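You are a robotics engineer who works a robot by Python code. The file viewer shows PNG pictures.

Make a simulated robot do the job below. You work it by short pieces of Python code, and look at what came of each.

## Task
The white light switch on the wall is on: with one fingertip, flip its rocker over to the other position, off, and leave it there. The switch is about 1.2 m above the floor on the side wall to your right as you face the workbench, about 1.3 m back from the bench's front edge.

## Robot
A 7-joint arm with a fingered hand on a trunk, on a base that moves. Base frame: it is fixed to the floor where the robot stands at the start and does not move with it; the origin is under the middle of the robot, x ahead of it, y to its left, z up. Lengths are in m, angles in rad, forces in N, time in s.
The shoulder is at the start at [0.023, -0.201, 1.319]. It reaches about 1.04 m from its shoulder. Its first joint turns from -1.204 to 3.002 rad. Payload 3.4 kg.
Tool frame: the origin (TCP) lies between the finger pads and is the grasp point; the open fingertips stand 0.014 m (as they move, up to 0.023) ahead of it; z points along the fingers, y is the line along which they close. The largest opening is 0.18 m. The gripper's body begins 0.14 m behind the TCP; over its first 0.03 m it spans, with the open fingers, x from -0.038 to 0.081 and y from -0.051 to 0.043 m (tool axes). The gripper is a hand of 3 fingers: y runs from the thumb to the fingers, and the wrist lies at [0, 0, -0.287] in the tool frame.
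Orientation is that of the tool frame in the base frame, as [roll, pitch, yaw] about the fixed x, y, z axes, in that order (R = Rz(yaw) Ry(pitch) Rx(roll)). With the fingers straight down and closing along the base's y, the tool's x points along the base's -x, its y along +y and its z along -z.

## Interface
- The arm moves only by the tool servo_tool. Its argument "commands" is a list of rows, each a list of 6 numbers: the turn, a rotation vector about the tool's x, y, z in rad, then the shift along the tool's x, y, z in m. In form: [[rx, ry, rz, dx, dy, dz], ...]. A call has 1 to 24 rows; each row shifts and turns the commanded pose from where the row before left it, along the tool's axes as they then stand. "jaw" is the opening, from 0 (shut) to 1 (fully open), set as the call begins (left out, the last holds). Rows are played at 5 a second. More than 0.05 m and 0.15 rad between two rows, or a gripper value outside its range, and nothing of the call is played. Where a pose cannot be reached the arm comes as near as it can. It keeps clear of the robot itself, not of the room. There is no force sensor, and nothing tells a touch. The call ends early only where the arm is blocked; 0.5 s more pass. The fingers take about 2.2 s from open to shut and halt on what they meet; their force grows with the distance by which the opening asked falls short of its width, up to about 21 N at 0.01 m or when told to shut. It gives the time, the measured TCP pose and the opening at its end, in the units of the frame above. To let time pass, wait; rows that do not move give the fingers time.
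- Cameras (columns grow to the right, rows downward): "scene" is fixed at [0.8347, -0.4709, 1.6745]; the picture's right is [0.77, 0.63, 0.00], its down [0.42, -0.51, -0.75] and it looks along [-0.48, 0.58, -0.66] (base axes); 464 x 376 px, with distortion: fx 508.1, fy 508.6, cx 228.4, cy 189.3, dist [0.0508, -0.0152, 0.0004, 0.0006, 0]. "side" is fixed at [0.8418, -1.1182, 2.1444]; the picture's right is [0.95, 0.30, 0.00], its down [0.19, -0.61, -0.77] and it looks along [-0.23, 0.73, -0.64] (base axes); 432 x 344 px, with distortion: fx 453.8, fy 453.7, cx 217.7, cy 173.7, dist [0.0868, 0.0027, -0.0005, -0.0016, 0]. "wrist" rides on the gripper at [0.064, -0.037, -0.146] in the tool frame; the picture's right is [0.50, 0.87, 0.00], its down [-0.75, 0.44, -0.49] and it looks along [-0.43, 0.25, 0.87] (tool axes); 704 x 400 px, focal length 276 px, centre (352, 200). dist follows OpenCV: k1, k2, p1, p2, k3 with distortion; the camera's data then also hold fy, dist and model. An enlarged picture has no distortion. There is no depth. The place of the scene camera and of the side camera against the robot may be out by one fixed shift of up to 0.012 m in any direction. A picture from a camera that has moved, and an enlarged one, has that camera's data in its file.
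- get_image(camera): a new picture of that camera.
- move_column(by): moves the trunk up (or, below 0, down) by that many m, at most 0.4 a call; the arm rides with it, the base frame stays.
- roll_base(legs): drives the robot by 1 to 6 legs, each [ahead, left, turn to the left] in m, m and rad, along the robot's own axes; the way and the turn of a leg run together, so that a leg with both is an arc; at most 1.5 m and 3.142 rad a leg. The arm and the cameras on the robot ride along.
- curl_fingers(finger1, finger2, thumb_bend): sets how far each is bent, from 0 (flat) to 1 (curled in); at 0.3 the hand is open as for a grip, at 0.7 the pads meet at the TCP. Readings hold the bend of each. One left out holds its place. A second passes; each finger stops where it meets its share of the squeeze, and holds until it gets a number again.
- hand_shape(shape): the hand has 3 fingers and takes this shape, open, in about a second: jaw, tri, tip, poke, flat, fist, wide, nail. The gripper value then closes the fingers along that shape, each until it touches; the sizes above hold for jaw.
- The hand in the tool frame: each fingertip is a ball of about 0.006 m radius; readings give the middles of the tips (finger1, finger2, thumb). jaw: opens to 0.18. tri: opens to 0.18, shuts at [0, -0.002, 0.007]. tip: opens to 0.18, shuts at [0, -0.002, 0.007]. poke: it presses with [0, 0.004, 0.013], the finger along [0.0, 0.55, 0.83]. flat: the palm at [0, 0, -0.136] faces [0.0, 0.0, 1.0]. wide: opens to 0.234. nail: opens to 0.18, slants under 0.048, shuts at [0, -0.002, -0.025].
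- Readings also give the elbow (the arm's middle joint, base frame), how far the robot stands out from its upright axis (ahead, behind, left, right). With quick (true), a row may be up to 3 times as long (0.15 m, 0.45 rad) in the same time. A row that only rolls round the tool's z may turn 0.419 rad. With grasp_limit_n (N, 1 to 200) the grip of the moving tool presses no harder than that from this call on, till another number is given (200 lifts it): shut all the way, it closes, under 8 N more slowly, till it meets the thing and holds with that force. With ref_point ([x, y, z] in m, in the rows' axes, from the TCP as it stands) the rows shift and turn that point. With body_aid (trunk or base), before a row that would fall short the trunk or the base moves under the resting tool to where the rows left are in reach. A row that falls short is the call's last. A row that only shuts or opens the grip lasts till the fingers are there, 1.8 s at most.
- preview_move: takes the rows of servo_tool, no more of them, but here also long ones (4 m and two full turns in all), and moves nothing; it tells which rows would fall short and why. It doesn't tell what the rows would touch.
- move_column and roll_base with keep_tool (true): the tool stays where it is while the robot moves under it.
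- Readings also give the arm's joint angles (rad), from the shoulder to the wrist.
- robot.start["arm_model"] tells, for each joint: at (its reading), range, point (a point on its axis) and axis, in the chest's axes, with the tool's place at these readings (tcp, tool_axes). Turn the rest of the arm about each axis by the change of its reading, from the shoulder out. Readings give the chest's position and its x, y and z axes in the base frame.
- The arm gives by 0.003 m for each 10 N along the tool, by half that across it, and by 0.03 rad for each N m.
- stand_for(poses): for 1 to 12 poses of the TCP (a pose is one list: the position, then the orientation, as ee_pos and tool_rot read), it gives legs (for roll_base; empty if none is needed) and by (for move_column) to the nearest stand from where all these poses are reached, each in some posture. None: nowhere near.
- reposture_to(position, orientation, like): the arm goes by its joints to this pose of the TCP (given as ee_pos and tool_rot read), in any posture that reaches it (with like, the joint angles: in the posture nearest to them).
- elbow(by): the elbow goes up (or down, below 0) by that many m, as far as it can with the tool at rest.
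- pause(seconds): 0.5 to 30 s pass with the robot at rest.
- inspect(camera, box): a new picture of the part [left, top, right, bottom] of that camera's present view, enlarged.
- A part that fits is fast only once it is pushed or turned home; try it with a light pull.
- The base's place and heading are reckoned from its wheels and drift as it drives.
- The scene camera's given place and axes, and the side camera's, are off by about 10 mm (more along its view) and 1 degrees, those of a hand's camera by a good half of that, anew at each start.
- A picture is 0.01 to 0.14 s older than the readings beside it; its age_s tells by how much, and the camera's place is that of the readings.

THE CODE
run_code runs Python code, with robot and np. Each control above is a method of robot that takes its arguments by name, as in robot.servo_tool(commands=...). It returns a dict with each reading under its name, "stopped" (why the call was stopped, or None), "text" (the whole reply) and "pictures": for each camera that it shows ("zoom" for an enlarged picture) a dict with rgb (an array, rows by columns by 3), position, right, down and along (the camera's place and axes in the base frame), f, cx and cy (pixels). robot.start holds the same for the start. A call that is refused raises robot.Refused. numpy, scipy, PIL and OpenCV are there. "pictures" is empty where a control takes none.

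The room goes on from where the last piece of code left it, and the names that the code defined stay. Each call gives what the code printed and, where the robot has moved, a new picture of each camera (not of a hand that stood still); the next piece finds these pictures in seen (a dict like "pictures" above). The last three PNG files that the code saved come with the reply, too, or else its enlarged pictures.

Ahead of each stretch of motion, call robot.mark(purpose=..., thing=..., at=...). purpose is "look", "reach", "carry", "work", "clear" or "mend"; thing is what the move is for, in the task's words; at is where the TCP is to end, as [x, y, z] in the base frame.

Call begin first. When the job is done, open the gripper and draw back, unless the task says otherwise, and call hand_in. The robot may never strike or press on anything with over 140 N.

Request:
begin()

```text
The code runs in /workdir/runs/start0.
t: 0.0
ee_pos: [0.514, -0.1075, 1.3773]
tool_rot: [3.14, -0.001, 3.14]
finger_gap: 0.1797
shape: jaw
bend: [0.3, 0.3, 0.3]
fingertips: [[0.0821, 0.0485, 0.0075], [-0.0827, 0.0488, 0.0066], [-0.0005, -0.096, 0.0063]]
joint angles: [2.114, 0.532, -1.354, 1.602, 2.091, -2.009, -0.332]
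elbow: [0.3179, -0.3693, 1.5013]
trunk travel left (down, up): [-0.425, 0.117]
robot x, y, heading: [0.003, 0.0024, 0.004]
stands out: [0.606, 0.272, 0.266, 0.452]
chest position: [0.0056, -0.0043, 1.3194]
chest axes: [[0.9999, 0.0, -0.0115], [0.0, 1.0, 0.0035], [0.0115, -0.0035, 0.9999]]
at 0 s; pictures: scene, wrist, side
```

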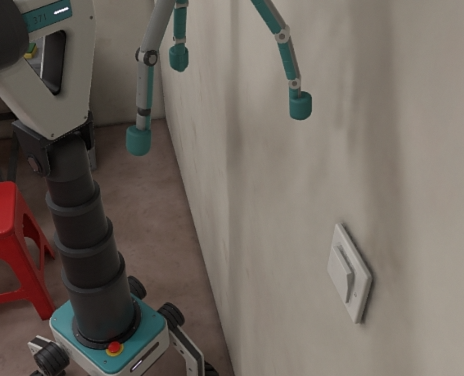

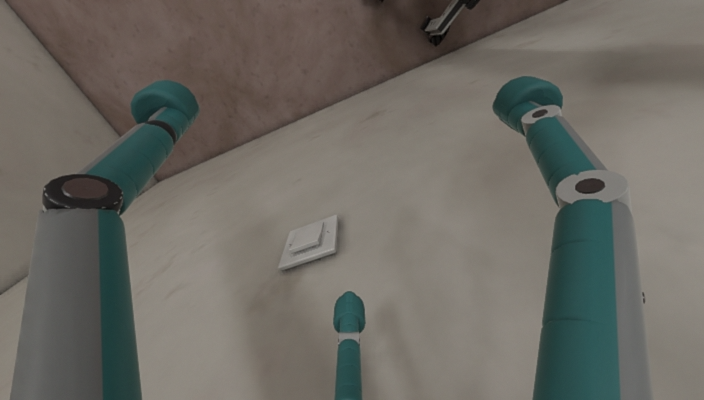

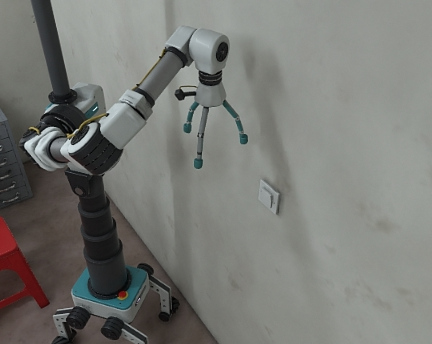

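```python
import numpy as np
from PIL import Image
print(robot.start.keys())
for k,v in robot.start['pictures'].items():
    print(k,{a:(b if a!='rgb' else b.shape) for a,b in v.items()})
print(robot.start['arm_model'])
z1=robot.inspect(camera='scene',box=[310,215,390,335])
z2=robot.inspect(camera='side',box=[240,168,300,225])
z3=robot.inspect(camera='wrist',box=[262,200,358,284])
for z in (z1,z2,z3):
    print({a:(b if a!='rgb' else b.shape) for a,b in z['pictures']['zoom'].items()})
```

```text
dict_keys(['stopped', 'text', 't', 'ee_pos', 'tool_rot', 'finger_gap', 'shape', 'bend', 'fingertips', 'joint angles', 'elbow', 'trunk travel left (down, up)', 'robot x, y, heading', 'stands out', 'chest position', 'chest axes', 'pictures', 'arm_model'])
scene {'position': array([ 0.8347, -0.4709,  1.6745]), 'right': array([0.7737, 0.6336, 0.    ]), 'down': array([ 0.4159, -0.5078, -0.7544]), 'along': array([-0.478 ,  0.5837, -0.6564]), 'f': 508.1, 'cx': 228.4, 'cy': 189.3, 'fy': 508.6, 'dist': array([ 0.0508, -0.0152,  0.0004,  0.0006,  0.    ]), 'model': 'radial', 'age_s': 0.112, 'rgb': (376, 464, 3)}
wrist {'position': array([ 0.4502, -0.1441,  1.5239]), 'right': array([-0.4981,  0.8671,  0.0009]), 'down': array([0.7546, 0.433 , 0.4931]), 'along': array([ 0.4271,  0.2463, -0.87  ]), 'f': 275.7, 'cx': 352.0, 'cy': 200.0, 'age_s': 0.118, 'rgb': (400, 704, 3)}
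side {'position': array([ 0.8418, -1.1182,  2.1444]), 'right': array([0.955 , 0.2965, 0.    ]), 'down': array([ 0.1902, -0.6127, -0.7671]), 'along': array([-0.2275,  0.7326, -0.6415]), 'f': 453.8, 'cx': 217.7, 'cy': 173.7, 'fy': 453.7, 'dist': array([ 0.0868,  0.0027, -0.0005, -0.0016,  0.    ]), 'model': 'radial', 'age_s': 0.108, 'rgb': (344, 432, 3)}
{'at': [2.11412, 0.53267, -1.35438, 1.60204, 2.09073, -2.0094, -0.33074], 'range': [[-1.15192, 2.96706], [-0.40143, 2.56563], [-2.56563, 2.56563], [0.03491, 2.51327], [-2.86234, 2.86234], [-2.00713, 2.00713], [-3.00197, 3.00197]], 'point': [[0.0162, -0.1215, 0.001], [0.0162, -0.1964, 0.0012], [0.1012, -0.2549, 0.0531], [0.3095, -0.3642, 0.1882], [0.3663, -0.282, 0.2512], [0.4988, -0.0963, 0.3546], [0.4996, -0.0966, 0.2996]], 'axis': [[0.0, -1.0, 0.0035], [0.5194, -0.003, -0.8545], [0.7361, -0.5063, 0.4492], [-0.6005, -0.1823, 0.7786], [0.2891, 0.8583, 0.424], [0.9453, -0.3258, 0.0148], [0.0138, -0.0055, -0.9999]], 'slides': [False, False, False, False, False, False, False], 'tcp': [0.5028, -0.0979, 0.0674], 'tool_axes': [[-0.9999, 0.0011, -0.0138], [0.0012, 1.0, -0.0055], [0.0138, -0.0055, -0.9999]]}
{'position': array([ 0.8347, -0.4709,  1.6745]), 'right': array([0.7737, 0.6336, 0.    ]), 'down': array([ 0.4159, -0.5078, -0.7544]), 'along': array([-0.478 ,  0.5837, -0.6564]), 'f': 1620.4, 'cx': -153.6, 'cy': -81.5, 'age_s': 0.112, 'rgb': (380, 464, 3)}
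{'position': array([ 0.8418, -1.1182,  2.1444]), 'right': array([0.955 , 0.2965, 0.    ]), 'down': array([ 0.1902, -0.6127, -0.7671]), 'along': array([-0.2275,  0.7326, -0.6415]), 'f': 2730.3, 'cx': -98.2, 'cy': 34.4, 'age_s': 0.108, 'rgb': (343, 432, 3)}
{'position': array([ 0.4502, -0.1441,  1.5239]), 'right': array([-0.4981,  0.8671,  0.0009]), 'down': array([0.7546, 0.433 , 0.4931]), 'along': array([ 0.4271,  0.2463, -0.87  ]), 'f': 1312.8, 'cx': 552.0, 'cy': 0.0, 'age_s': 0.118, 'rgb': (400, 704, 3)}
at 0 s; pictures: 002_zoom.png, 003_zoom.png, 004_zoom.png
```

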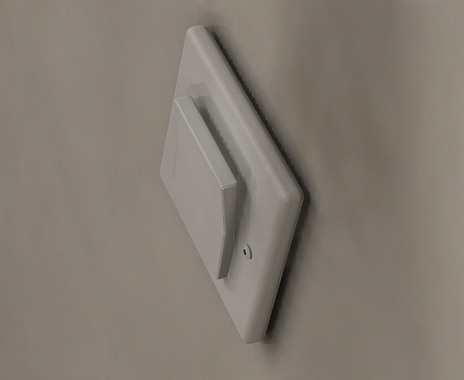

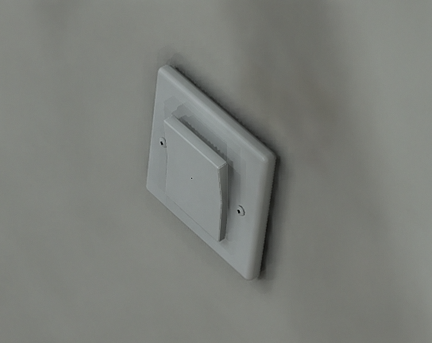

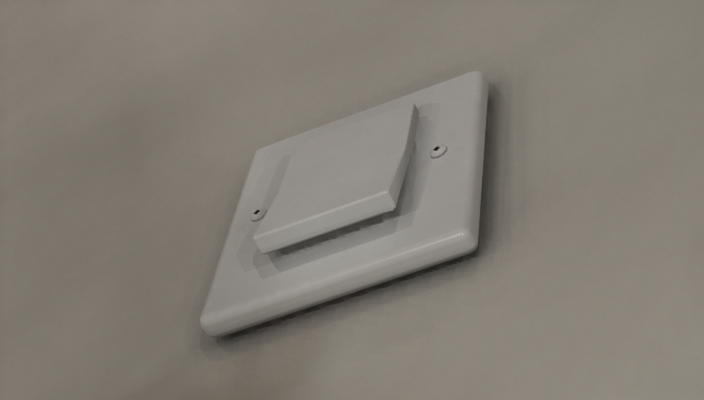

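```python
Z={'scene':z1['pictures']['zoom'],'side':z2['pictures']['zoom'],'wrist':z3['pictures']['zoom']}
def ray(c,u,v):
    d=np.array(c['along'])+np.array(c['right'])*(u-c['cx'])/c['f']+np.array(c['down'])*(v-c['cy'])/c['f']
    return np.array(c['position']),d/np.linalg.norm(d)
def tri(obs):
    A=np.zeros((3,3));b=np.zeros(3)
    rs=[ray(c,u,v) for c,u,v in obs]
    for p,d in rs:
        M=np.eye(3)-np.outer(d,d);A+=M;b+=M@p
    x=np.linalg.solve(A,b)
    return x,[round(float(np.linalg.norm(np.cross(x-p,d))),4) for p,d in rs]
def proj(c,x):
    d=np.array(x)-c['position']; z=d@c['along']
    return np.array([c['cx']+c['f']*(d@c['right'])/z,c['cy']+c['f']*(d@c['down'])/z])
F={'screwR':{'scene':(247,252),'side':(240,211),'wrist':(257,214)},
'screwL':{'side':(162,143),'wrist':(438,151)},
'rTL':{'scene':(175,100),'side':(165,120),'wrist':(387,192)},
'rTR':{'scene':(223,188),'side':(219,167),'wrist':(254,237)},
'rBR':{'scene':(220,279),'side':(219,241)},
'pTL':{'scene':(189,27),'side':(161,68),'wrist':(470,235)},
'pTR':{'scene':(294,196),'side':(270,156),'wrist':(203,320)},
'pBR':{'scene':(246,341),'side':(249,278),'wrist':(256,151)},
'pBL':{'scene':(160,174),'side':(146,188),'wrist':(478,72)}}
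for k,o in F.items():
    x,r=tri([(Z[c],*uv) for c,uv in o.items()])
    print(k,x.round(4),r)
    if len(o)==3:
        for pair in (('scene','side'),('scene','wrist'),('side','wrist')):
            x,r=tri([(Z[c],*o[c]) for c in pair]);print('    ',pair,x.round(4),r)
for k in Z:
    Image.fromarray(Z[k]['rgb']).resize((Z[k]['rgb'].shape[1]*2,Z[k]['rgb'].shape[0]*2),Image.LANCZOS).save(f'z_{k}.png')
```

```text
screwR [ 0.715  -0.0996  1.1951] [0.0036, 0.0134, 0.0099]
     ('scene', 'side') [ 0.6981 -0.0381  1.1217] [0.0004, 0.0004]
     ('scene', 'wrist') [ 0.7183 -0.0967  1.2011] [0.0029, 0.0029]
     ('side', 'wrist') [ 0.7142 -0.1013  1.1946] [0.0117, 0.0117]
screwL [ 0.6649 -0.0634  1.1946] [0.0115, 0.0115]
rTL [ 0.6672 -0.075   1.2226] [0.0029, 0.0121, 0.0094]
     ('scene', 'side') [ 0.6496 -0.026   1.1679] [0.0031, 0.0031]
     ('scene', 'wrist') [ 0.6701 -0.0725  1.2282] [0.0031, 0.0031]
     ('side', 'wrist') [ 0.667  -0.0761  1.2216] [0.0107, 0.0107]
rTR [ 0.7014 -0.1008  1.222 ] [0.0033, 0.0124, 0.0092]
     ('scene', 'side') [ 0.6845 -0.0443  1.1571] [0.0015, 0.0015]
     ('scene', 'wrist') [ 0.7045 -0.098   1.2274] [0.0028, 0.0028]
     ('side', 'wrist') [ 0.7008 -0.1023  1.2214] [0.0108, 0.0108]
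rBR [ 0.6887 -0.0365  1.0942] [0.0003, 0.0003]
pTL [ 0.6582 -0.0526  1.2377] [0.003, 0.012, 0.0092]
     ('scene', 'side') [ 0.6416 -0.0072  1.1895] [0.0045, 0.0045]
     ('scene', 'wrist') [ 0.6605 -0.0502  1.2435] [0.0031, 0.0031]
     ('side', 'wrist') [ 0.6583 -0.0535  1.2362] [0.0106, 0.0106]
pTR [ 0.7258 -0.1023  1.237 ] [0.0046, 0.0118, 0.0073]
     ('scene', 'side') [ 0.7096 -0.0332  1.1616] [0.0011, 0.0011]
     ('scene', 'wrist') [ 0.7287 -0.0995  1.2418] [0.0012, 0.0012]
     ('side', 'wrist') [ 0.7246 -0.1043  1.2363] [0.0096, 0.0096]
pBR [ 0.7244 -0.1043  1.1539] [0.0037, 0.0134, 0.0099]
     ('scene', 'side') [ 0.7097 -0.0493  1.0833] [0.0011, 0.0011]
     ('scene', 'wrist') [ 0.728  -0.1015  1.1601] [0.0029, 0.0029]
     ('side', 'wrist') [ 0.7236 -0.1061  1.1535] [0.0117, 0.0117]
pBL [ 0.658  -0.0542  1.154 ] [0.003, 0.0133, 0.0105]
     ('scene', 'side') [6.3790e-01 4.0000e-04 1.0892e+00] [0.0017, 0.0017]
     ('scene', 'wrist') [ 0.6616 -0.0519  1.1607] [0.0035, 0.0035]
     ('side', 'wrist') [ 0.6577 -0.0556  1.1533] [0.0119, 0.0119]
at 0 s; pictures: z_scene.png, z_side.png, z_wrist.png
```

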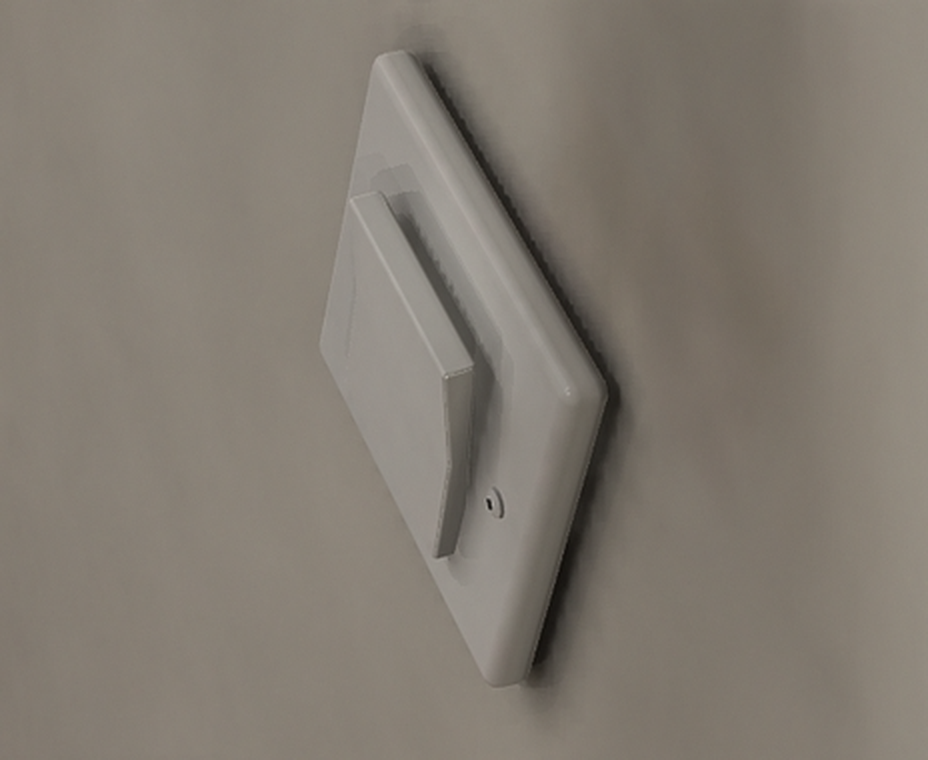

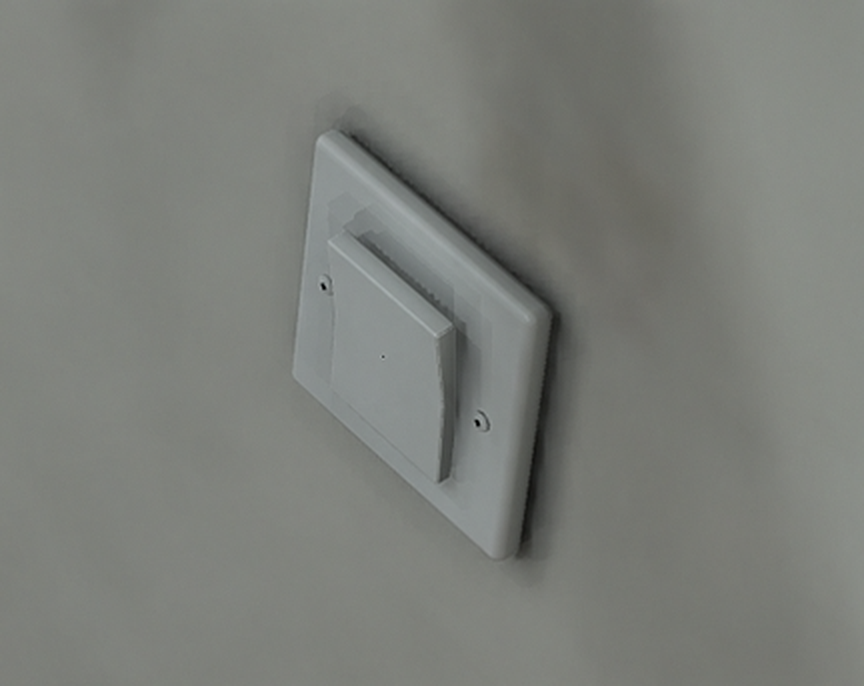

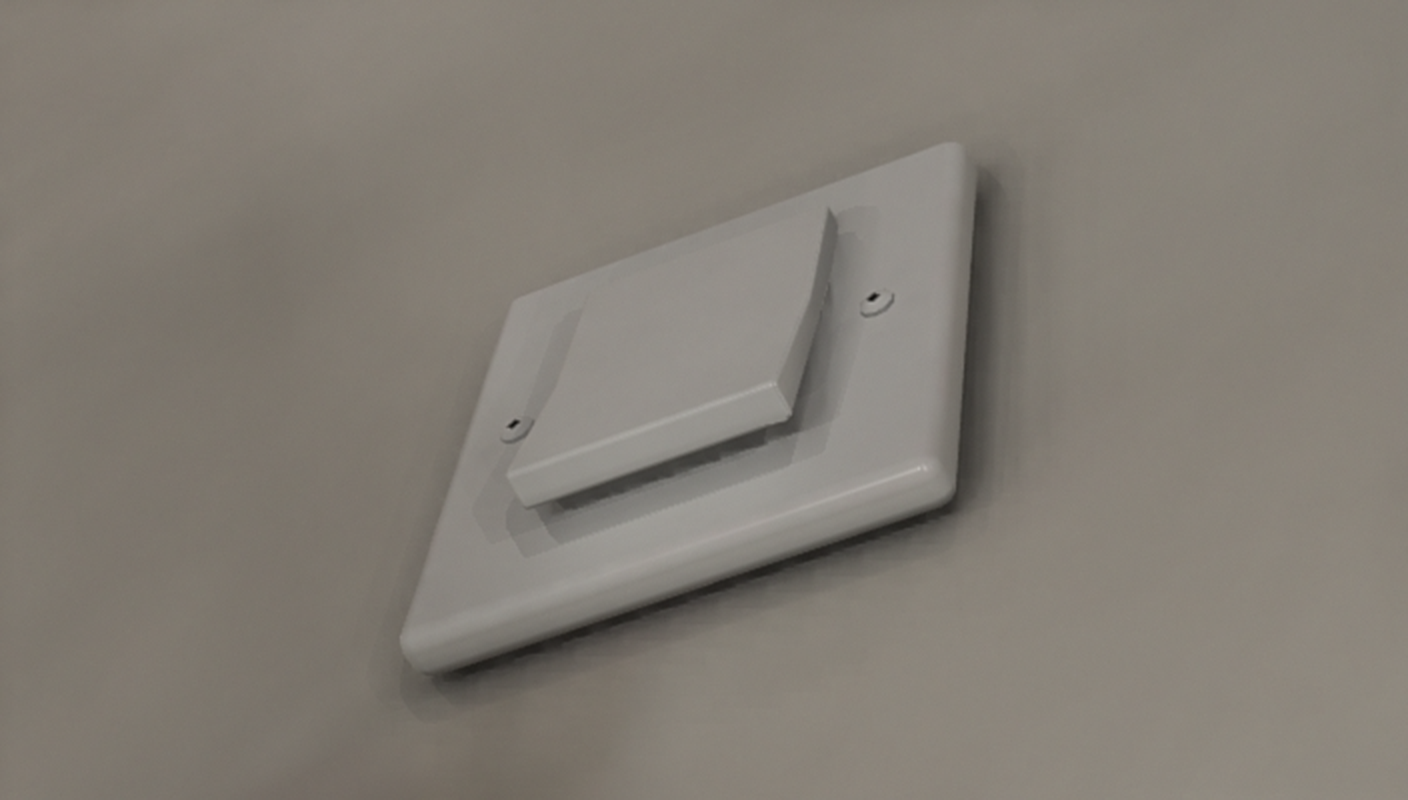

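```python
from scipy.spatial.transform import Rotation as Rot, Slerp
def Rof(r): return Rot.from_euler('xyz',r['tool_rot']).as_matrix()
ang=np.radians(53.6)
n=np.array([np.cos(ang),np.sin(ang),0]); up=np.array([0,0,1.]); t=np.cross(n,up)
a=np.arctan2(0.55,0.83)
zt=n*np.cos(a)-up*np.sin(a); yt=n*np.sin(a)+up*np.cos(a); xt=np.cross(yt,zt)
Rg=np.column_stack([xt,yt,zt])
tipT=np.array([0,0.004,0.013])
target=np.array([0.686,-0.087,1.215])
def rows_from(p0,R0,poses):
    rows=[];p=np.array(p0,float);R=R0
    for q,Q in poses:
        rows.append(list(Rot.from_matrix(R.T@Q).as_rotvec())+list(R.T@(q-p)))
        p=q;R=Q
    return [[float(x) for x in r] for r in rows]
s=robot.start
p0=np.array(s['ee_pos']);R0=Rof(s)
p1=target-0.05*n-Rg@tipT
sl=Slerp([0,1],Rot.from_matrix([R0,Rg]))
N=13
ss=np.linspace(0,1,N+1)[1:]; ss=0.5*ss+0.5*(3*ss**2-2*ss**3)
poses=[(p0+(p1-p0)*u-0.02*n*np.sin(np.pi*u),sl(u).as_matrix()) for u in ss]
rows=rows_from(p0,R0,poses)
print(p1,np.round([[np.linalg.norm(r[:3]),np.linalg.norm(r[3:])] for r in rows],3))
# clearance of the poke hand's box from the wall along the way
box=np.array([[x,y,z] for x in(-.081,.081) for y in(-.057,.05) for z in(-.187,.014)])
print([round(float(0.355-((q+box@Q.T)@n).max()),3) for q,Q in poses])
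print(robot.preview_move(commands=rows+[[0,0,0]+list(map(float,Rg.T@n*0.06))])['text'])
```

```text
[ 0.64858718 -0.13774551  1.21884658] [[0.054 0.01 ]
 [0.072 0.013]
 [0.086 0.015]
 [0.097 0.017]
 [0.105 0.018]
 [0.109 0.02 ]
 [0.111 0.02 ]
 [0.109 0.02 ]
 [0.105 0.02 ]
 [0.097 0.019]
 [0.086 0.017]
 [0.072 0.014]
 [0.054 0.011]]
[0.049, 0.05, 0.052, 0.054, 0.055, 0.056, 0.055, 0.054, 0.052, 0.049, 0.046, 0.044, 0.042]
every row is in reach
fingertips at the last pose, as now bent (base frame): [[0.635, -0.013, 1.256], [0.769, -0.111, 1.257], [0.655, -0.126, 1.136]]
at 0 s; pictures: scene, wrist, side
```

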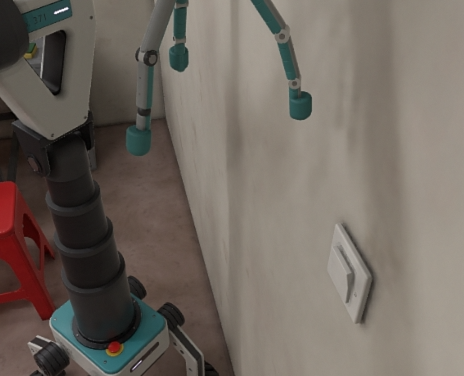

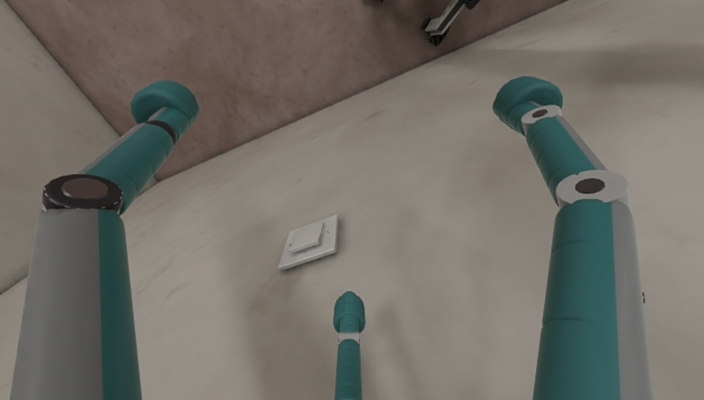

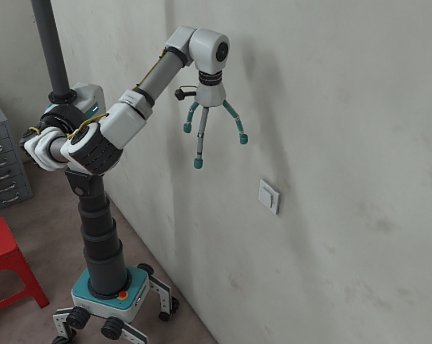

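```python
robot.mark(purpose='reach',thing='white light switch',at=[float(x) for x in p1])
r=robot.hand_shape(shape='poke')
print(r['text'])
rows=rows_from(np.array(r['ee_pos']),Rof(r),poses)
r=robot.servo_tool(commands=rows)
print(r['text'])
```

```text
t: 1.6
ee_pos: [0.5142, -0.1074, 1.3772]
tool_rot: [3.14, -0.002, 3.14]
finger_gap: 0.0
shape: poke
bend: [0.74, 0.74, 0.7]
fingertips: [[0.013, 0.0064, -0.0444], [-0.0122, 0.0076, -0.0412], [-0.0004, 0.0062, 0.0068]]
joint angles: [2.114, 0.532, -1.354, 1.6, 2.091, -2.009, -0.332]
elbow: [0.3179, -0.3693, 1.5013]
trunk travel left (down, up): [-0.425, 0.117]
robot x, y, heading: [0.003, 0.0024, 0.004]
stands out: [0.599, 0.272, 0.266, 0.452]
chest position: [0.0056, -0.0043, 1.3194]
chest axes: [[0.9999, 0.0, -0.0115], [0.0, 1.0, 0.0035], [0.0115, -0.0035, 0.9999]]
t: 5.4
ee_pos: [0.6494, -0.136, 1.2202]
tool_rot: [2.155, 0.001, 2.508]
finger_gap: 0.0
shape: poke
bend: [0.74, 0.74, 0.7]
fingertips: [[0.0138, 0.0079, -0.0452], [-0.0143, 0.0069, -0.0458], [-0.0002, -0.0007, 0.0081]]
joint angles: [1.593, 1.143, -1.405, 2.046, 1.686, -0.744, -0.042]
elbow: [0.2119, -0.5376, 1.3285]
joints allow a turn about the tool's z of: [2.967, -2.967]
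trunk travel left (down, up): [-0.425, 0.117]
robot x, y, heading: [0.003, 0.0024, 0.004]
stands out: [0.69, 0.273, 0.266, 0.62]
chest position: [0.0056, -0.0067, 1.3171]
chest axes: [[0.9999, 0.0, -0.0113], [0.0, 1.0, 0.0051], [0.0113, -0.0051, 0.9999]]
at 5 s; pictures: scene, wrist, side
```

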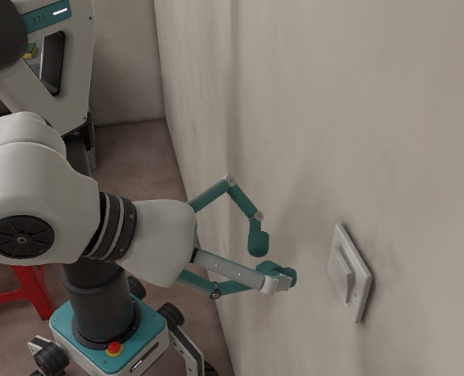

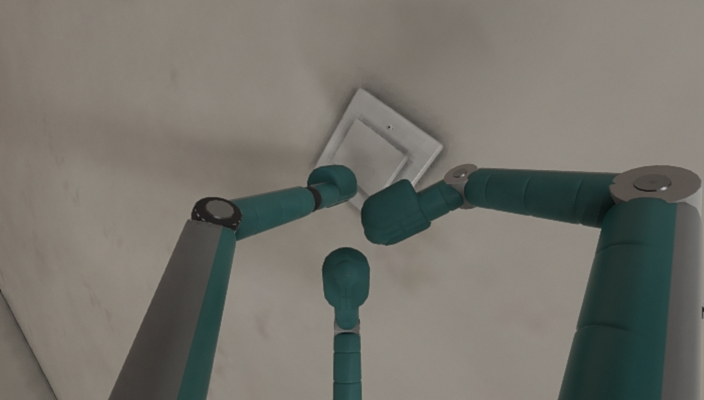

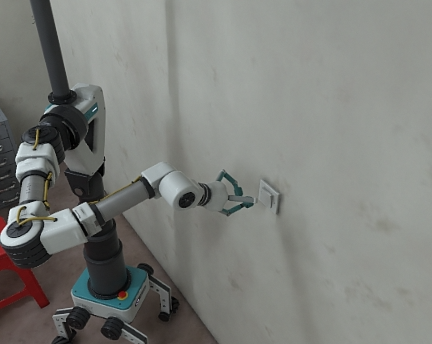

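```python
y1=robot.inspect(camera='scene',box=[250,210,390,330])
y2=robot.inspect(camera='side',box=[225,170,297,227])
y3=robot.inspect(camera='wrist',box=[290,80,470,230])
Y={'scene':y1['pictures']['zoom'],'side':y2['pictures']['zoom'],'wrist':y3['pictures']['zoom']}
print(y3['text'])
for k in Y:
    print({a:(b if a!='rgb' else b.shape) for a,b in Y[k].items()})
    im=Y[k]['rgb'].astype(float); im=np.clip((im-20)*1.6,0,255).astype(np.uint8)
    Image.fromarray(im).resize((im.shape[1]*2,im.shape[0]*2),Image.LANCZOS).save(f'y_{k}.png')
```

```text
2.67 times; it has an f, cx and cy of its own
{'position': array([ 0.8347, -0.4709,  1.6745]), 'right': array([0.7737, 0.6336, 0.    ]), 'down': array([ 0.4159, -0.5078, -0.7544]), 'along': array([-0.478 ,  0.5837, -0.6564]), 'f': 1617.0, 'cx': -58.1, 'cy': -65.4, 'age_s': 0.107, 'rgb': (380, 464, 3)}
{'position': array([ 0.8418, -1.1182,  2.1444]), 'right': array([0.955 , 0.2965, 0.    ]), 'down': array([ 0.1902, -0.6127, -0.7671]), 'along': array([-0.2275,  0.7326, -0.6415]), 'f': 2729.9, 'cx': -44.1, 'cy': 22.4, 'age_s': 0.103, 'rgb': (343, 432, 3)}
{'position': array([ 0.5135, -0.2111,  1.2714]), 'right': array([-0.1218,  0.6813,  0.7219]), 'down': array([ 0.506 , -0.5831,  0.6356]), 'along': array([ 0.8539,  0.4427, -0.2737]), 'f': 735.2, 'cx': 277.3, 'cy': 320.0, 'age_s': 0.113, 'rgb': (400, 704, 3)}
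at 5 s; pictures: y_scene.png, y_side.png, y_wrist.png
```

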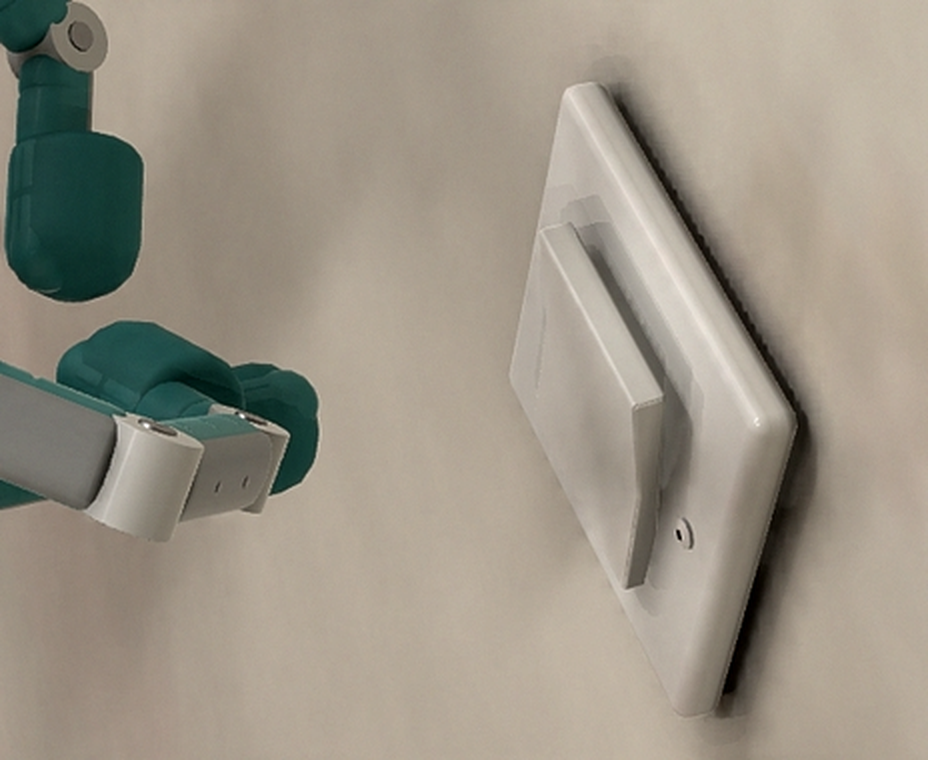

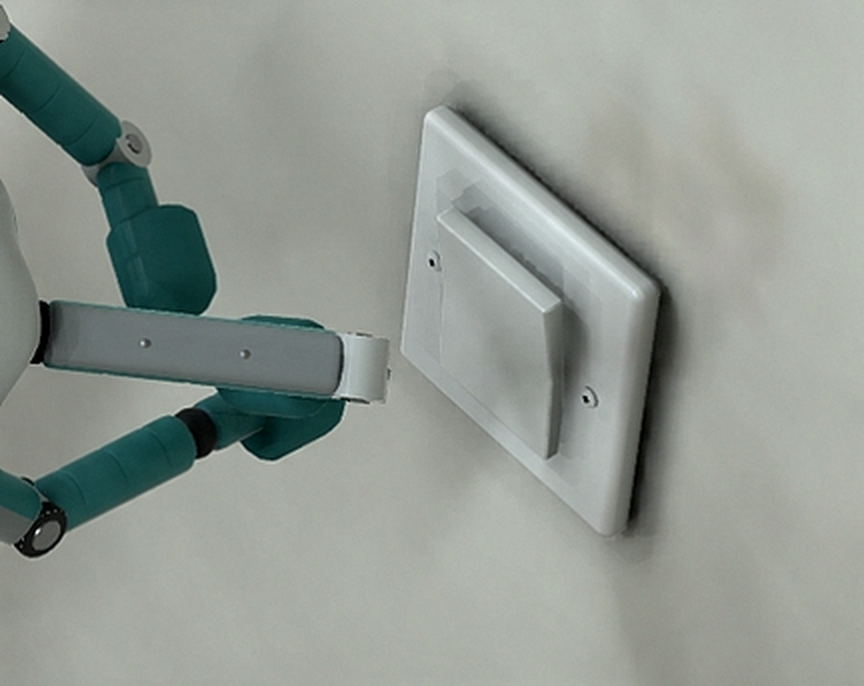

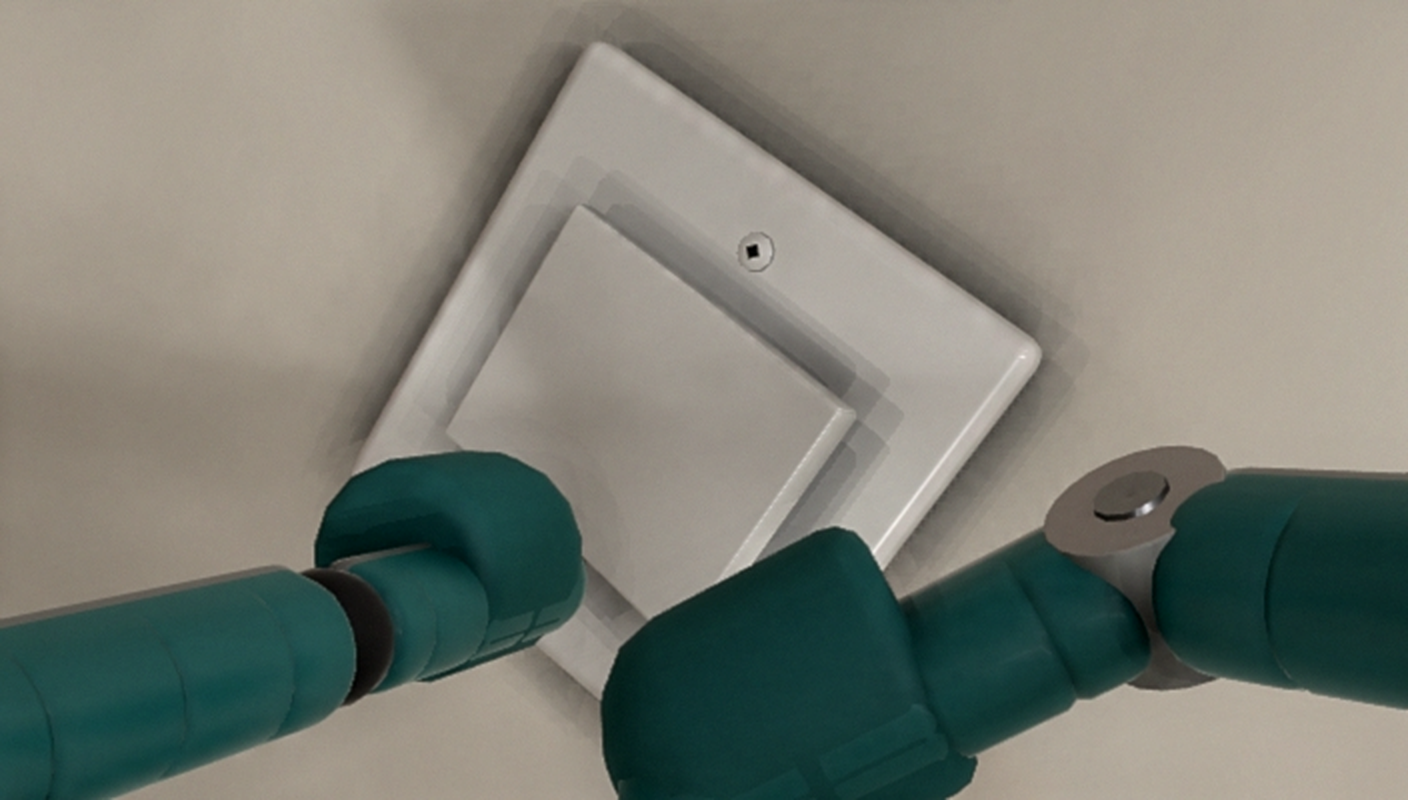

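```python
from scipy.optimize import least_squares
h=lambda u,v:(u/2-0.25,v/2-0.25)
obs={ # name: list of (camera key, cam, uv)
'sL':[('w',Z['wrist'],h(873,297)),('w',Y['wrist'],h(752,251)),('d',Z['side'],h(323,286)),('d',Y['side'],h(432,262))],
'sR':[('w',Z['wrist'],h(513,424)),('d',Z['side'],h(478,423)),('d',Y['side'],h(586,399)),('s',Z['scene'],h(489,504)),('s',Y['scene'],h(679,535))],
'rTL':[('w',Z['wrist'],h(774,384)),('w',Y['wrist'],h(839,406)),('d',Y['side'],h(438,216)),('s',Y['scene'],h(540,232))],
'rTR':[('w',Z['wrist'],h(508,475)),('d',Y['side'],h(547,310)),('s',Y['scene'],h(635,405))],
'rBL':[('w',Z['wrist'],h(828,206)),('w',Y['wrist'],h(579,206))],
'rBR':[('w',Y['wrist'],h(446,432)),('d',Y['side'],h(547,460)),('s',Y['scene'],h(625,588))],
}
for k,o in obs.items():
    w=[(c,*uv) for kk,c,uv in o if kk=='w']
    if len(w)==2: print(k,*tri(w))
def adj(c,e):
    B=np.column_stack([c['right'],c['down'],c['along']])
    B2=B@Rot.from_rotvec(e[3:]).as_matrix()
    return dict(c,position=np.array(c['position'])+B@e[:3],right=B2[:,0],down=B2[:,1],along=B2[:,2])
def model(x):
    C=x[:3];an=x[3];nn=np.array([np.cos(an),np.sin(an),0]);tt=np.cross(nn,up)
    sw,rw,zT,dT,zB,dB=x[4:10]
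    return {'sL':C-sw*tt,'sR':C+sw*tt,'rTL':C-rw*tt+zT*up-dT*nn,'rTR':C+rw*tt+zT*up-dT*nn,'rBL':C-rw*tt-zB*up-dB*nn,'rBR':C+rw*tt-zB*up-dB*nn}
def res(x,extra=None):
    P=model(x);E={'w':x[10:16],'s':x[16:22],'d':x[22:28]};o=[]
    for k,l in obs.items():
        for kk,c,uv in l: o+=list((proj(adj(c,E[kk]),P[k])-uv)/1.5)
    o+=list(E['w']/np.array([.004]*3+[.008]*3))+list(E['s']/np.array([.01]*3+[.015]*3))+list(E['d']/np.array([.01]*3+[.015]*3))
    if extra: o+=extra(E)
    return np.array(o)
x0=np.r_[0.69,-0.08,1.197,ang,0.03,0.021,0.025,0.012,0.025,0.005,np.zeros(18)]
S=least_squares(res,x0,x_scale=0.01)
print(S.x.round(4),np.degrees(S.x[3]),S.fun.round(1))
print(np.sqrt(np.diag(np.linalg.inv(S.jac.T@S.jac)))[:10].round(4))
for k,v in model(S.x).items(): print(k,v.round(4))
Rn=Rof(r);pn=np.array(r['ee_pos'])
for i,f in enumerate(r['fingertips']):
    w=pn+Rn@np.array(f); print(i,w.round(4),[ (proj(Y[k],w)*2).round() for k in Y],[ (proj(adj(Y[k],e),w)*2).round() for k,e in (('scene',S.x[16:22]),('side',S.x[22:28]),('wrist',S.x[10:16]))])
```

```text
sL [ 0.67504713 -0.054618    1.19295606] [0.0012, 0.0012]
rTL [ 0.67689681 -0.06727262  1.22075639] [0.0013, 0.0013]
rBL [ 0.68228929 -0.06188029  1.16412921] [0.001, 0.001]
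[ 6.9410e-01 -7.4200e-02  1.1957e+00  9.1000e-01  3.1200e-02  2.1700e-02
  2.7000e-02  8.6000e-03  2.7700e-02  2.1000e-03  1.9000e-03  0.0000e+00
  1.0000e-03  6.8000e-03  2.7000e-03  6.6000e-03  3.7000e-03  2.1000e-03
  3.5000e-03  4.9000e-03  5.1000e-03  1.0600e-02  2.5000e-03 -1.7000e-03
  1.8000e-03  6.9000e-03  8.4000e-03 -1.1100e-02] 52.13784365767717 [ 0.5 -0.1 -0.1  0.1  0.2  0.1 -0.1  0.1 -0.2 -0.3  0.3 -0.2  0.3 -0.2
 -0.  -0.2 -0.3 -0.2  0.4 -0.1 -0.4  0.8 -0.3  0.2  0.5 -0.1 -0.5  0.5
 -0.3  0.4 -0.   0.5 -0.1 -0.1  0.1 -0.3  0.4 -0.5 -0.  -0.4 -0.2  0.
  0.5  0.   0.2  0.9  0.3  0.8  0.4  0.2  0.3  0.3  0.3  0.7  0.3 -0.2
  0.2  0.5  0.6 -0.7]
[0.0039 0.0015 0.0021 0.0086 0.0003 0.0002 0.0005 0.0005 0.0006 0.0006]
sL [ 0.6695 -0.0551  1.1957]
sR [ 0.7188 -0.0934  1.1957]
rTL [ 0.6717 -0.0677  1.2227]
rTR [ 0.706  -0.0943  1.2227]
rBL [ 0.6757 -0.0625  1.168 ]
rBR [ 0.71   -0.0892  1.168 ]
0 [ 0.6185 -0.1547  1.2517] [array([ 73., 261.]), array([209., 258.]), array([695., 735.])] [array([ 40., 266.]), array([151., 306.]), array([669., 744.])]
1 [ 0.6405 -0.1722  1.2512] [array([116., 385.]), array([279., 325.]), array([515., 962.])] [array([ 84., 390.]), array([220., 373.]), array([492., 975.])]
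2 [ 0.6533 -0.131   1.2151] [array([298., 412.]), array([364., 334.]), array([528., 539.])] [array([269., 416.]), array([305., 383.]), array([507., 548.])]
at 5 s; pictures: none, as the robot has not moved
```

```python
X=S.x;C=X[:3];n=np.array([np.cos(X[3]),np.sin(X[3]),0]);t=np.cross(n,up)
A={'wrist':adj(Y['wrist'],X[10:16]),'scene':adj(Y['scene'],X[16:22]),'side':adj(Y['side'],X[22:28])}
def loc(p): return np.round([(p-C)@t,(p-C)@n,(p-C)@up],4)
k1,e=tri([(A['wrist'],*h(1165,570)),(A['scene'],*h(65,45)),(A['side'],*h(120,155))]);print('finger1 last knuckle',loc(k1),e)
k2,e=tri([(A['scene'],*h(245,465)),(A['side'],*h(360,370))]);print('finger2 last knuckle',loc(k2),e)
k3,e=tri([(A['scene'],*h(145,480)),(A['side'],*h(365,368))]);print('finger2 mid knuckle',loc(k3),e)
for f in r['fingertips']: print(loc(pn+Rn@np.array(f)))
print('nominal press point',loc(pn+Rn@tipT))
```

```text
finger1 last knuckle [-0.0424 -0.097   0.0761] [0.0003, 0.0002, 0.0005]
finger2 last knuckle [ 0.0508 -0.0945  0.0728] [0.0011, 0.0011]
finger2 mid knuckle [ 0.0817 -0.1219  0.113 ] [0.0001, 0.0001]
[-0.0103 -0.1099  0.056 ]
[ 0.0178 -0.1102  0.0556]
[ 0.0026 -0.0698  0.0195]
nominal press point [ 0.0023 -0.0632  0.0207]
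at 5 s; pictures: none, as the robot has not moved
```

```python
# the rows go on from the commanded pose (p1, Rg)
lat=-0.0022*t-0.0005*up
ds=[0.012,0.028,0.041,0.050,0.055,0.058,0.061,0.0635]
poses=[(p1+n*d+lat*min(1,d/0.04),Rg) for d in ds]
robot.mark(purpose='work',thing='white light switch rocker',at=[float(x) for x in poses[-1][0]])
r=robot.servo_tool(commands=rows_from(p1,Rg,poses))
pc=poses[-1][0]
print(r['text']);print('cmd',loc(pc),'meas',loc(np.array(r['ee_pos'])),'tip',loc(np.array(r['ee_pos'])+Rof(r)@np.array(r['fingertips'][2])))
def shots(tag):
    o={}
    for k,b in (('scene',[310,215,390,335]),('side',[240,168,300,225]),('wrist',[270,110,470,290])):
        c=robot.inspect(camera=k,box=b)['pictures']['zoom'];o[k]=c
        im=np.clip((c['rgb'].astype(float)-20)*1.6,0,255).astype(np.uint8)
        Image.fromarray(im).resize((im.shape[1]*2,im.shape[0]*2),Image.LANCZOS).save(f'{tag}_{k}.png')
    return o
W=shots('p')
```

```text
t: 7.2
ee_pos: [0.6833, -0.0881, 1.2204]
tool_rot: [2.155, 0.001, 2.508]
finger_gap: 0.0
shape: poke
bend: [0.74, 0.74, 0.7]
fingertips: [[0.0138, 0.0079, -0.0452], [-0.0143, 0.0069, -0.0458], [0.0003, -0.0018, 0.008]]
joint angles: [1.587, 0.997, -1.415, 1.962, 1.588, -0.737, 0.047]
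elbow: [0.2562, -0.5061, 1.3255]
joints allow a turn about the tool's z of: [2.967, -2.967]
trunk travel left (down, up): [-0.425, 0.117]
robot x, y, heading: [0.0031, 0.0024, 0.004]
stands out: [0.723, 0.273, 0.265, 0.589]
chest position: [0.0051, -0.0072, 1.3171]
chest axes: [[0.9999, -0.0001, -0.0108], [0.0002, 1.0, 0.0054], [0.0108, -0.0054, 0.9999]]
cmd [ 0.0008 -0.0146  0.0227] meas [-0.     -0.0176  0.0247] tip [-0.0005 -0.0119  0.0188]
at 7 s; pictures: scene, wrist, side, p_scene.png, p_side.png, p_wrist.png
```

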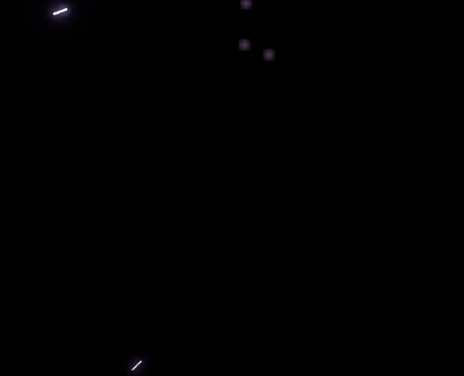

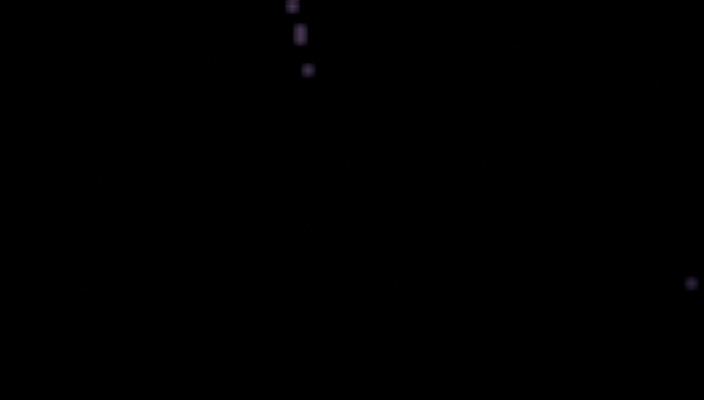

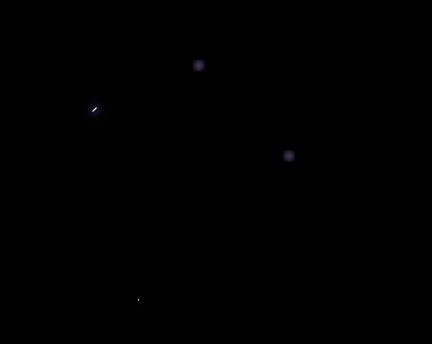

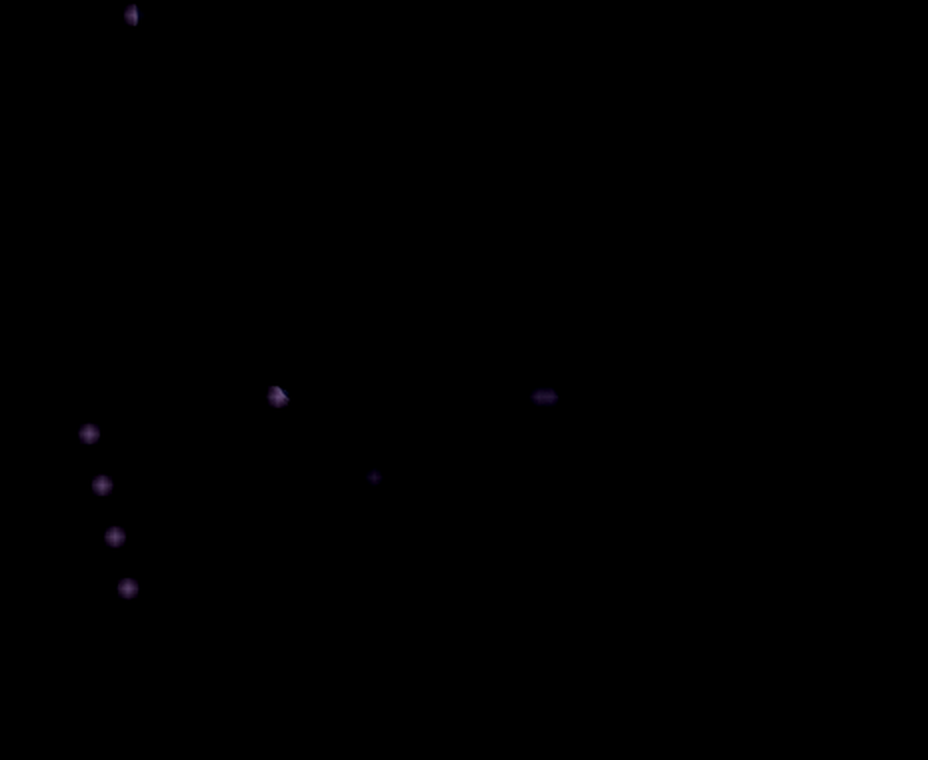

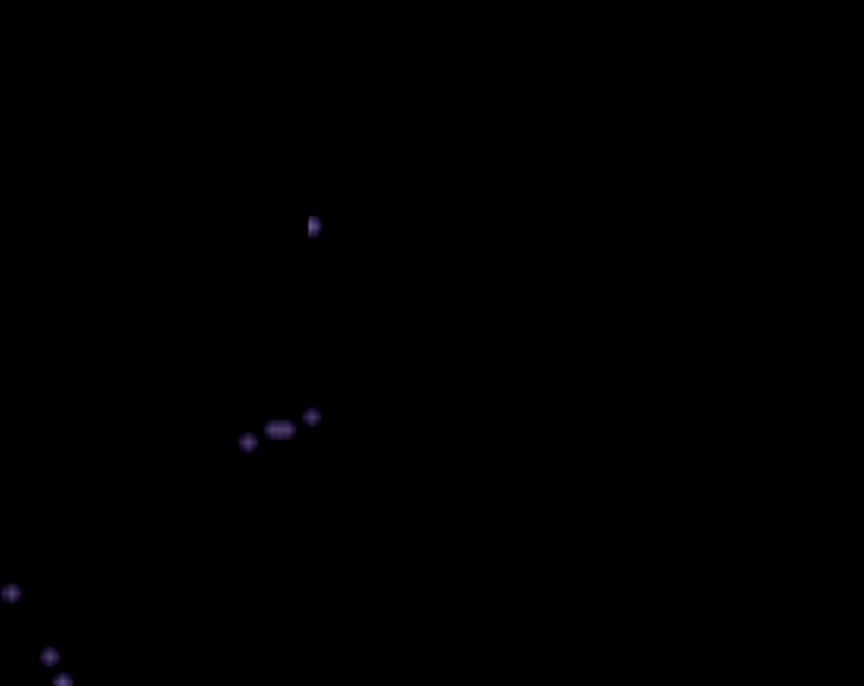

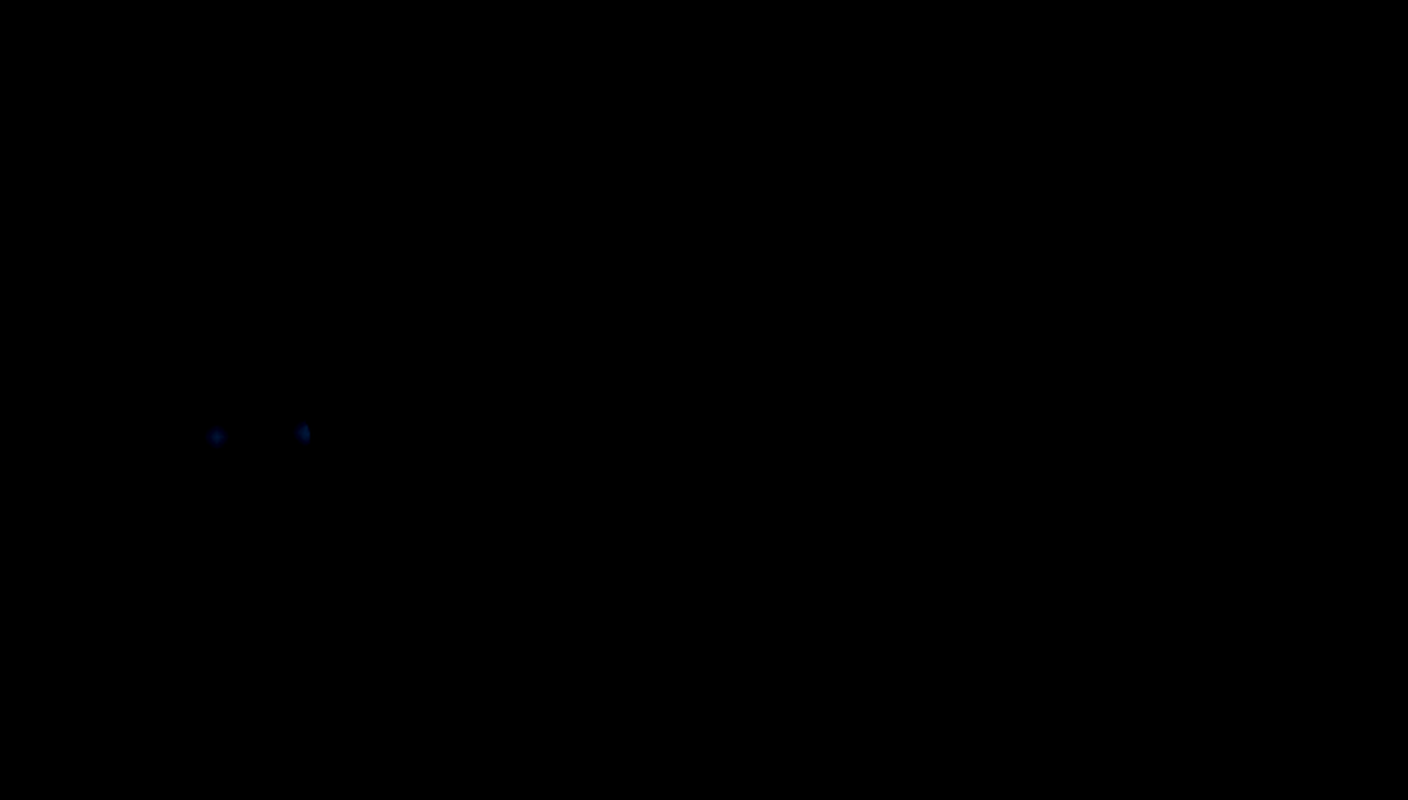

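```python
ds=[0.010,0.032,0.062,0.092,0.112,0.120]
poses=[(pc-n*d,Rg) for d in ds]
robot.mark(purpose='clear',thing='white light switch',at=[float(x) for x in poses[-1][0]])
r=robot.servo_tool(commands=rows_from(pc,Rg,poses))
print(r['stopped'],loc(np.array(r['ee_pos'])))
if r['stopped'] is None and loc(np.array(r['ee_pos']))[1]<-0.11:
    r=robot.hand_shape(shape='jaw')
print(r['text'])
print([loc(np.array(r['ee_pos'])+Rof(r)@np.array(f)) for f in r['fingertips']])
import cv2
for k,b in (('scene',[310,215,390,335]),('side',[240,168,300,225])):
    im=np.mean([robot.inspect(camera=k,box=b)['pictures']['zoom']['rgb'].astype(float) for _ in range(6)],axis=0).mean(2)
    print(k,np.percentile(im,[1,50,99]))
    g=cv2.GaussianBlur(im,(0,0),1.5);lo,hi=np.percentile(g,[1,98])
    Image.fromarray(np.clip((g-lo)/(hi-lo+1e-6)*255,0,255).astype(np.uint8)).save(f'e_{k}.png')
```

```text
None [-0.0017 -0.1347  0.0227]
t: 9.8
ee_pos: [0.6103, -0.1793, 1.2182]
tool_rot: [2.157, 0.001, 2.508]
finger_gap: 0.179
shape: jaw
bend: [0.3, 0.31, 0.29]
fingertips: [[0.0831, 0.0479, 0.0076], [-0.0825, 0.0467, 0.0067], [-0.0008, -0.0958, 0.0081]]
joint angles: [1.58, 1.292, -1.363, 2.126, 1.784, -0.768, -0.133]
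elbow: [0.1561, -0.5635, 1.3248]
trunk travel left (down, up): [-0.425, 0.117]
robot x, y, heading: [0.003, 0.0024, 0.004]
stands out: [0.705, 0.274, 0.265, 0.645]
chest position: [0.0054, -0.0059, 1.316]
chest axes: [[0.9999, 0.0, -0.0113], [0.0, 1.0, 0.0055], [0.0113, -0.0055, 0.9999]]
[array([-0.0857, -0.1038,  0.0581]), array([ 0.0799, -0.1008,  0.0578]), array([ 0.0005, -0.1806, -0.0618])]
scene [0.         0.22222222 0.83333333]
side [0.         0.22222222 1.        ]
at 10 s; pictures: scene, wrist, side, e_scene.png, e_side.png
```

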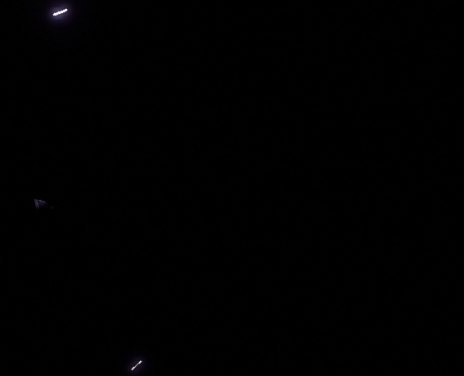

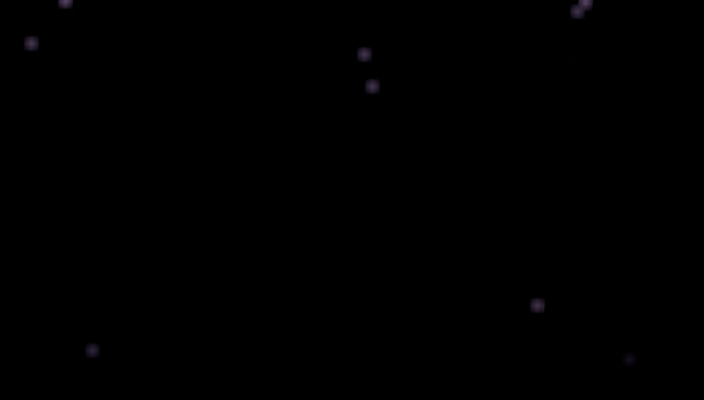

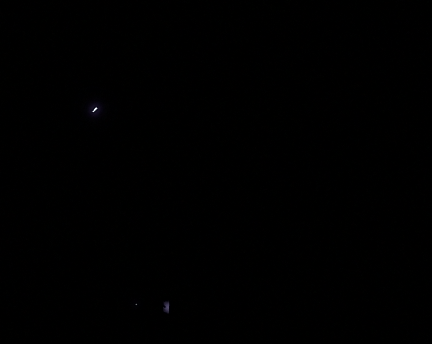

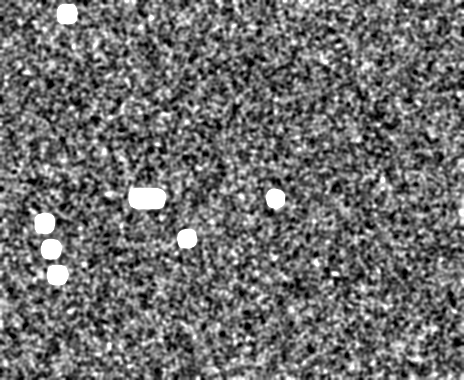

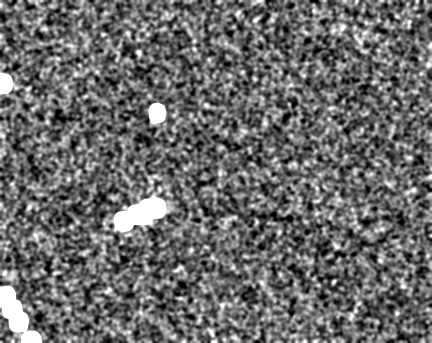

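Request:
hand_in()

```text
Handed in.
```

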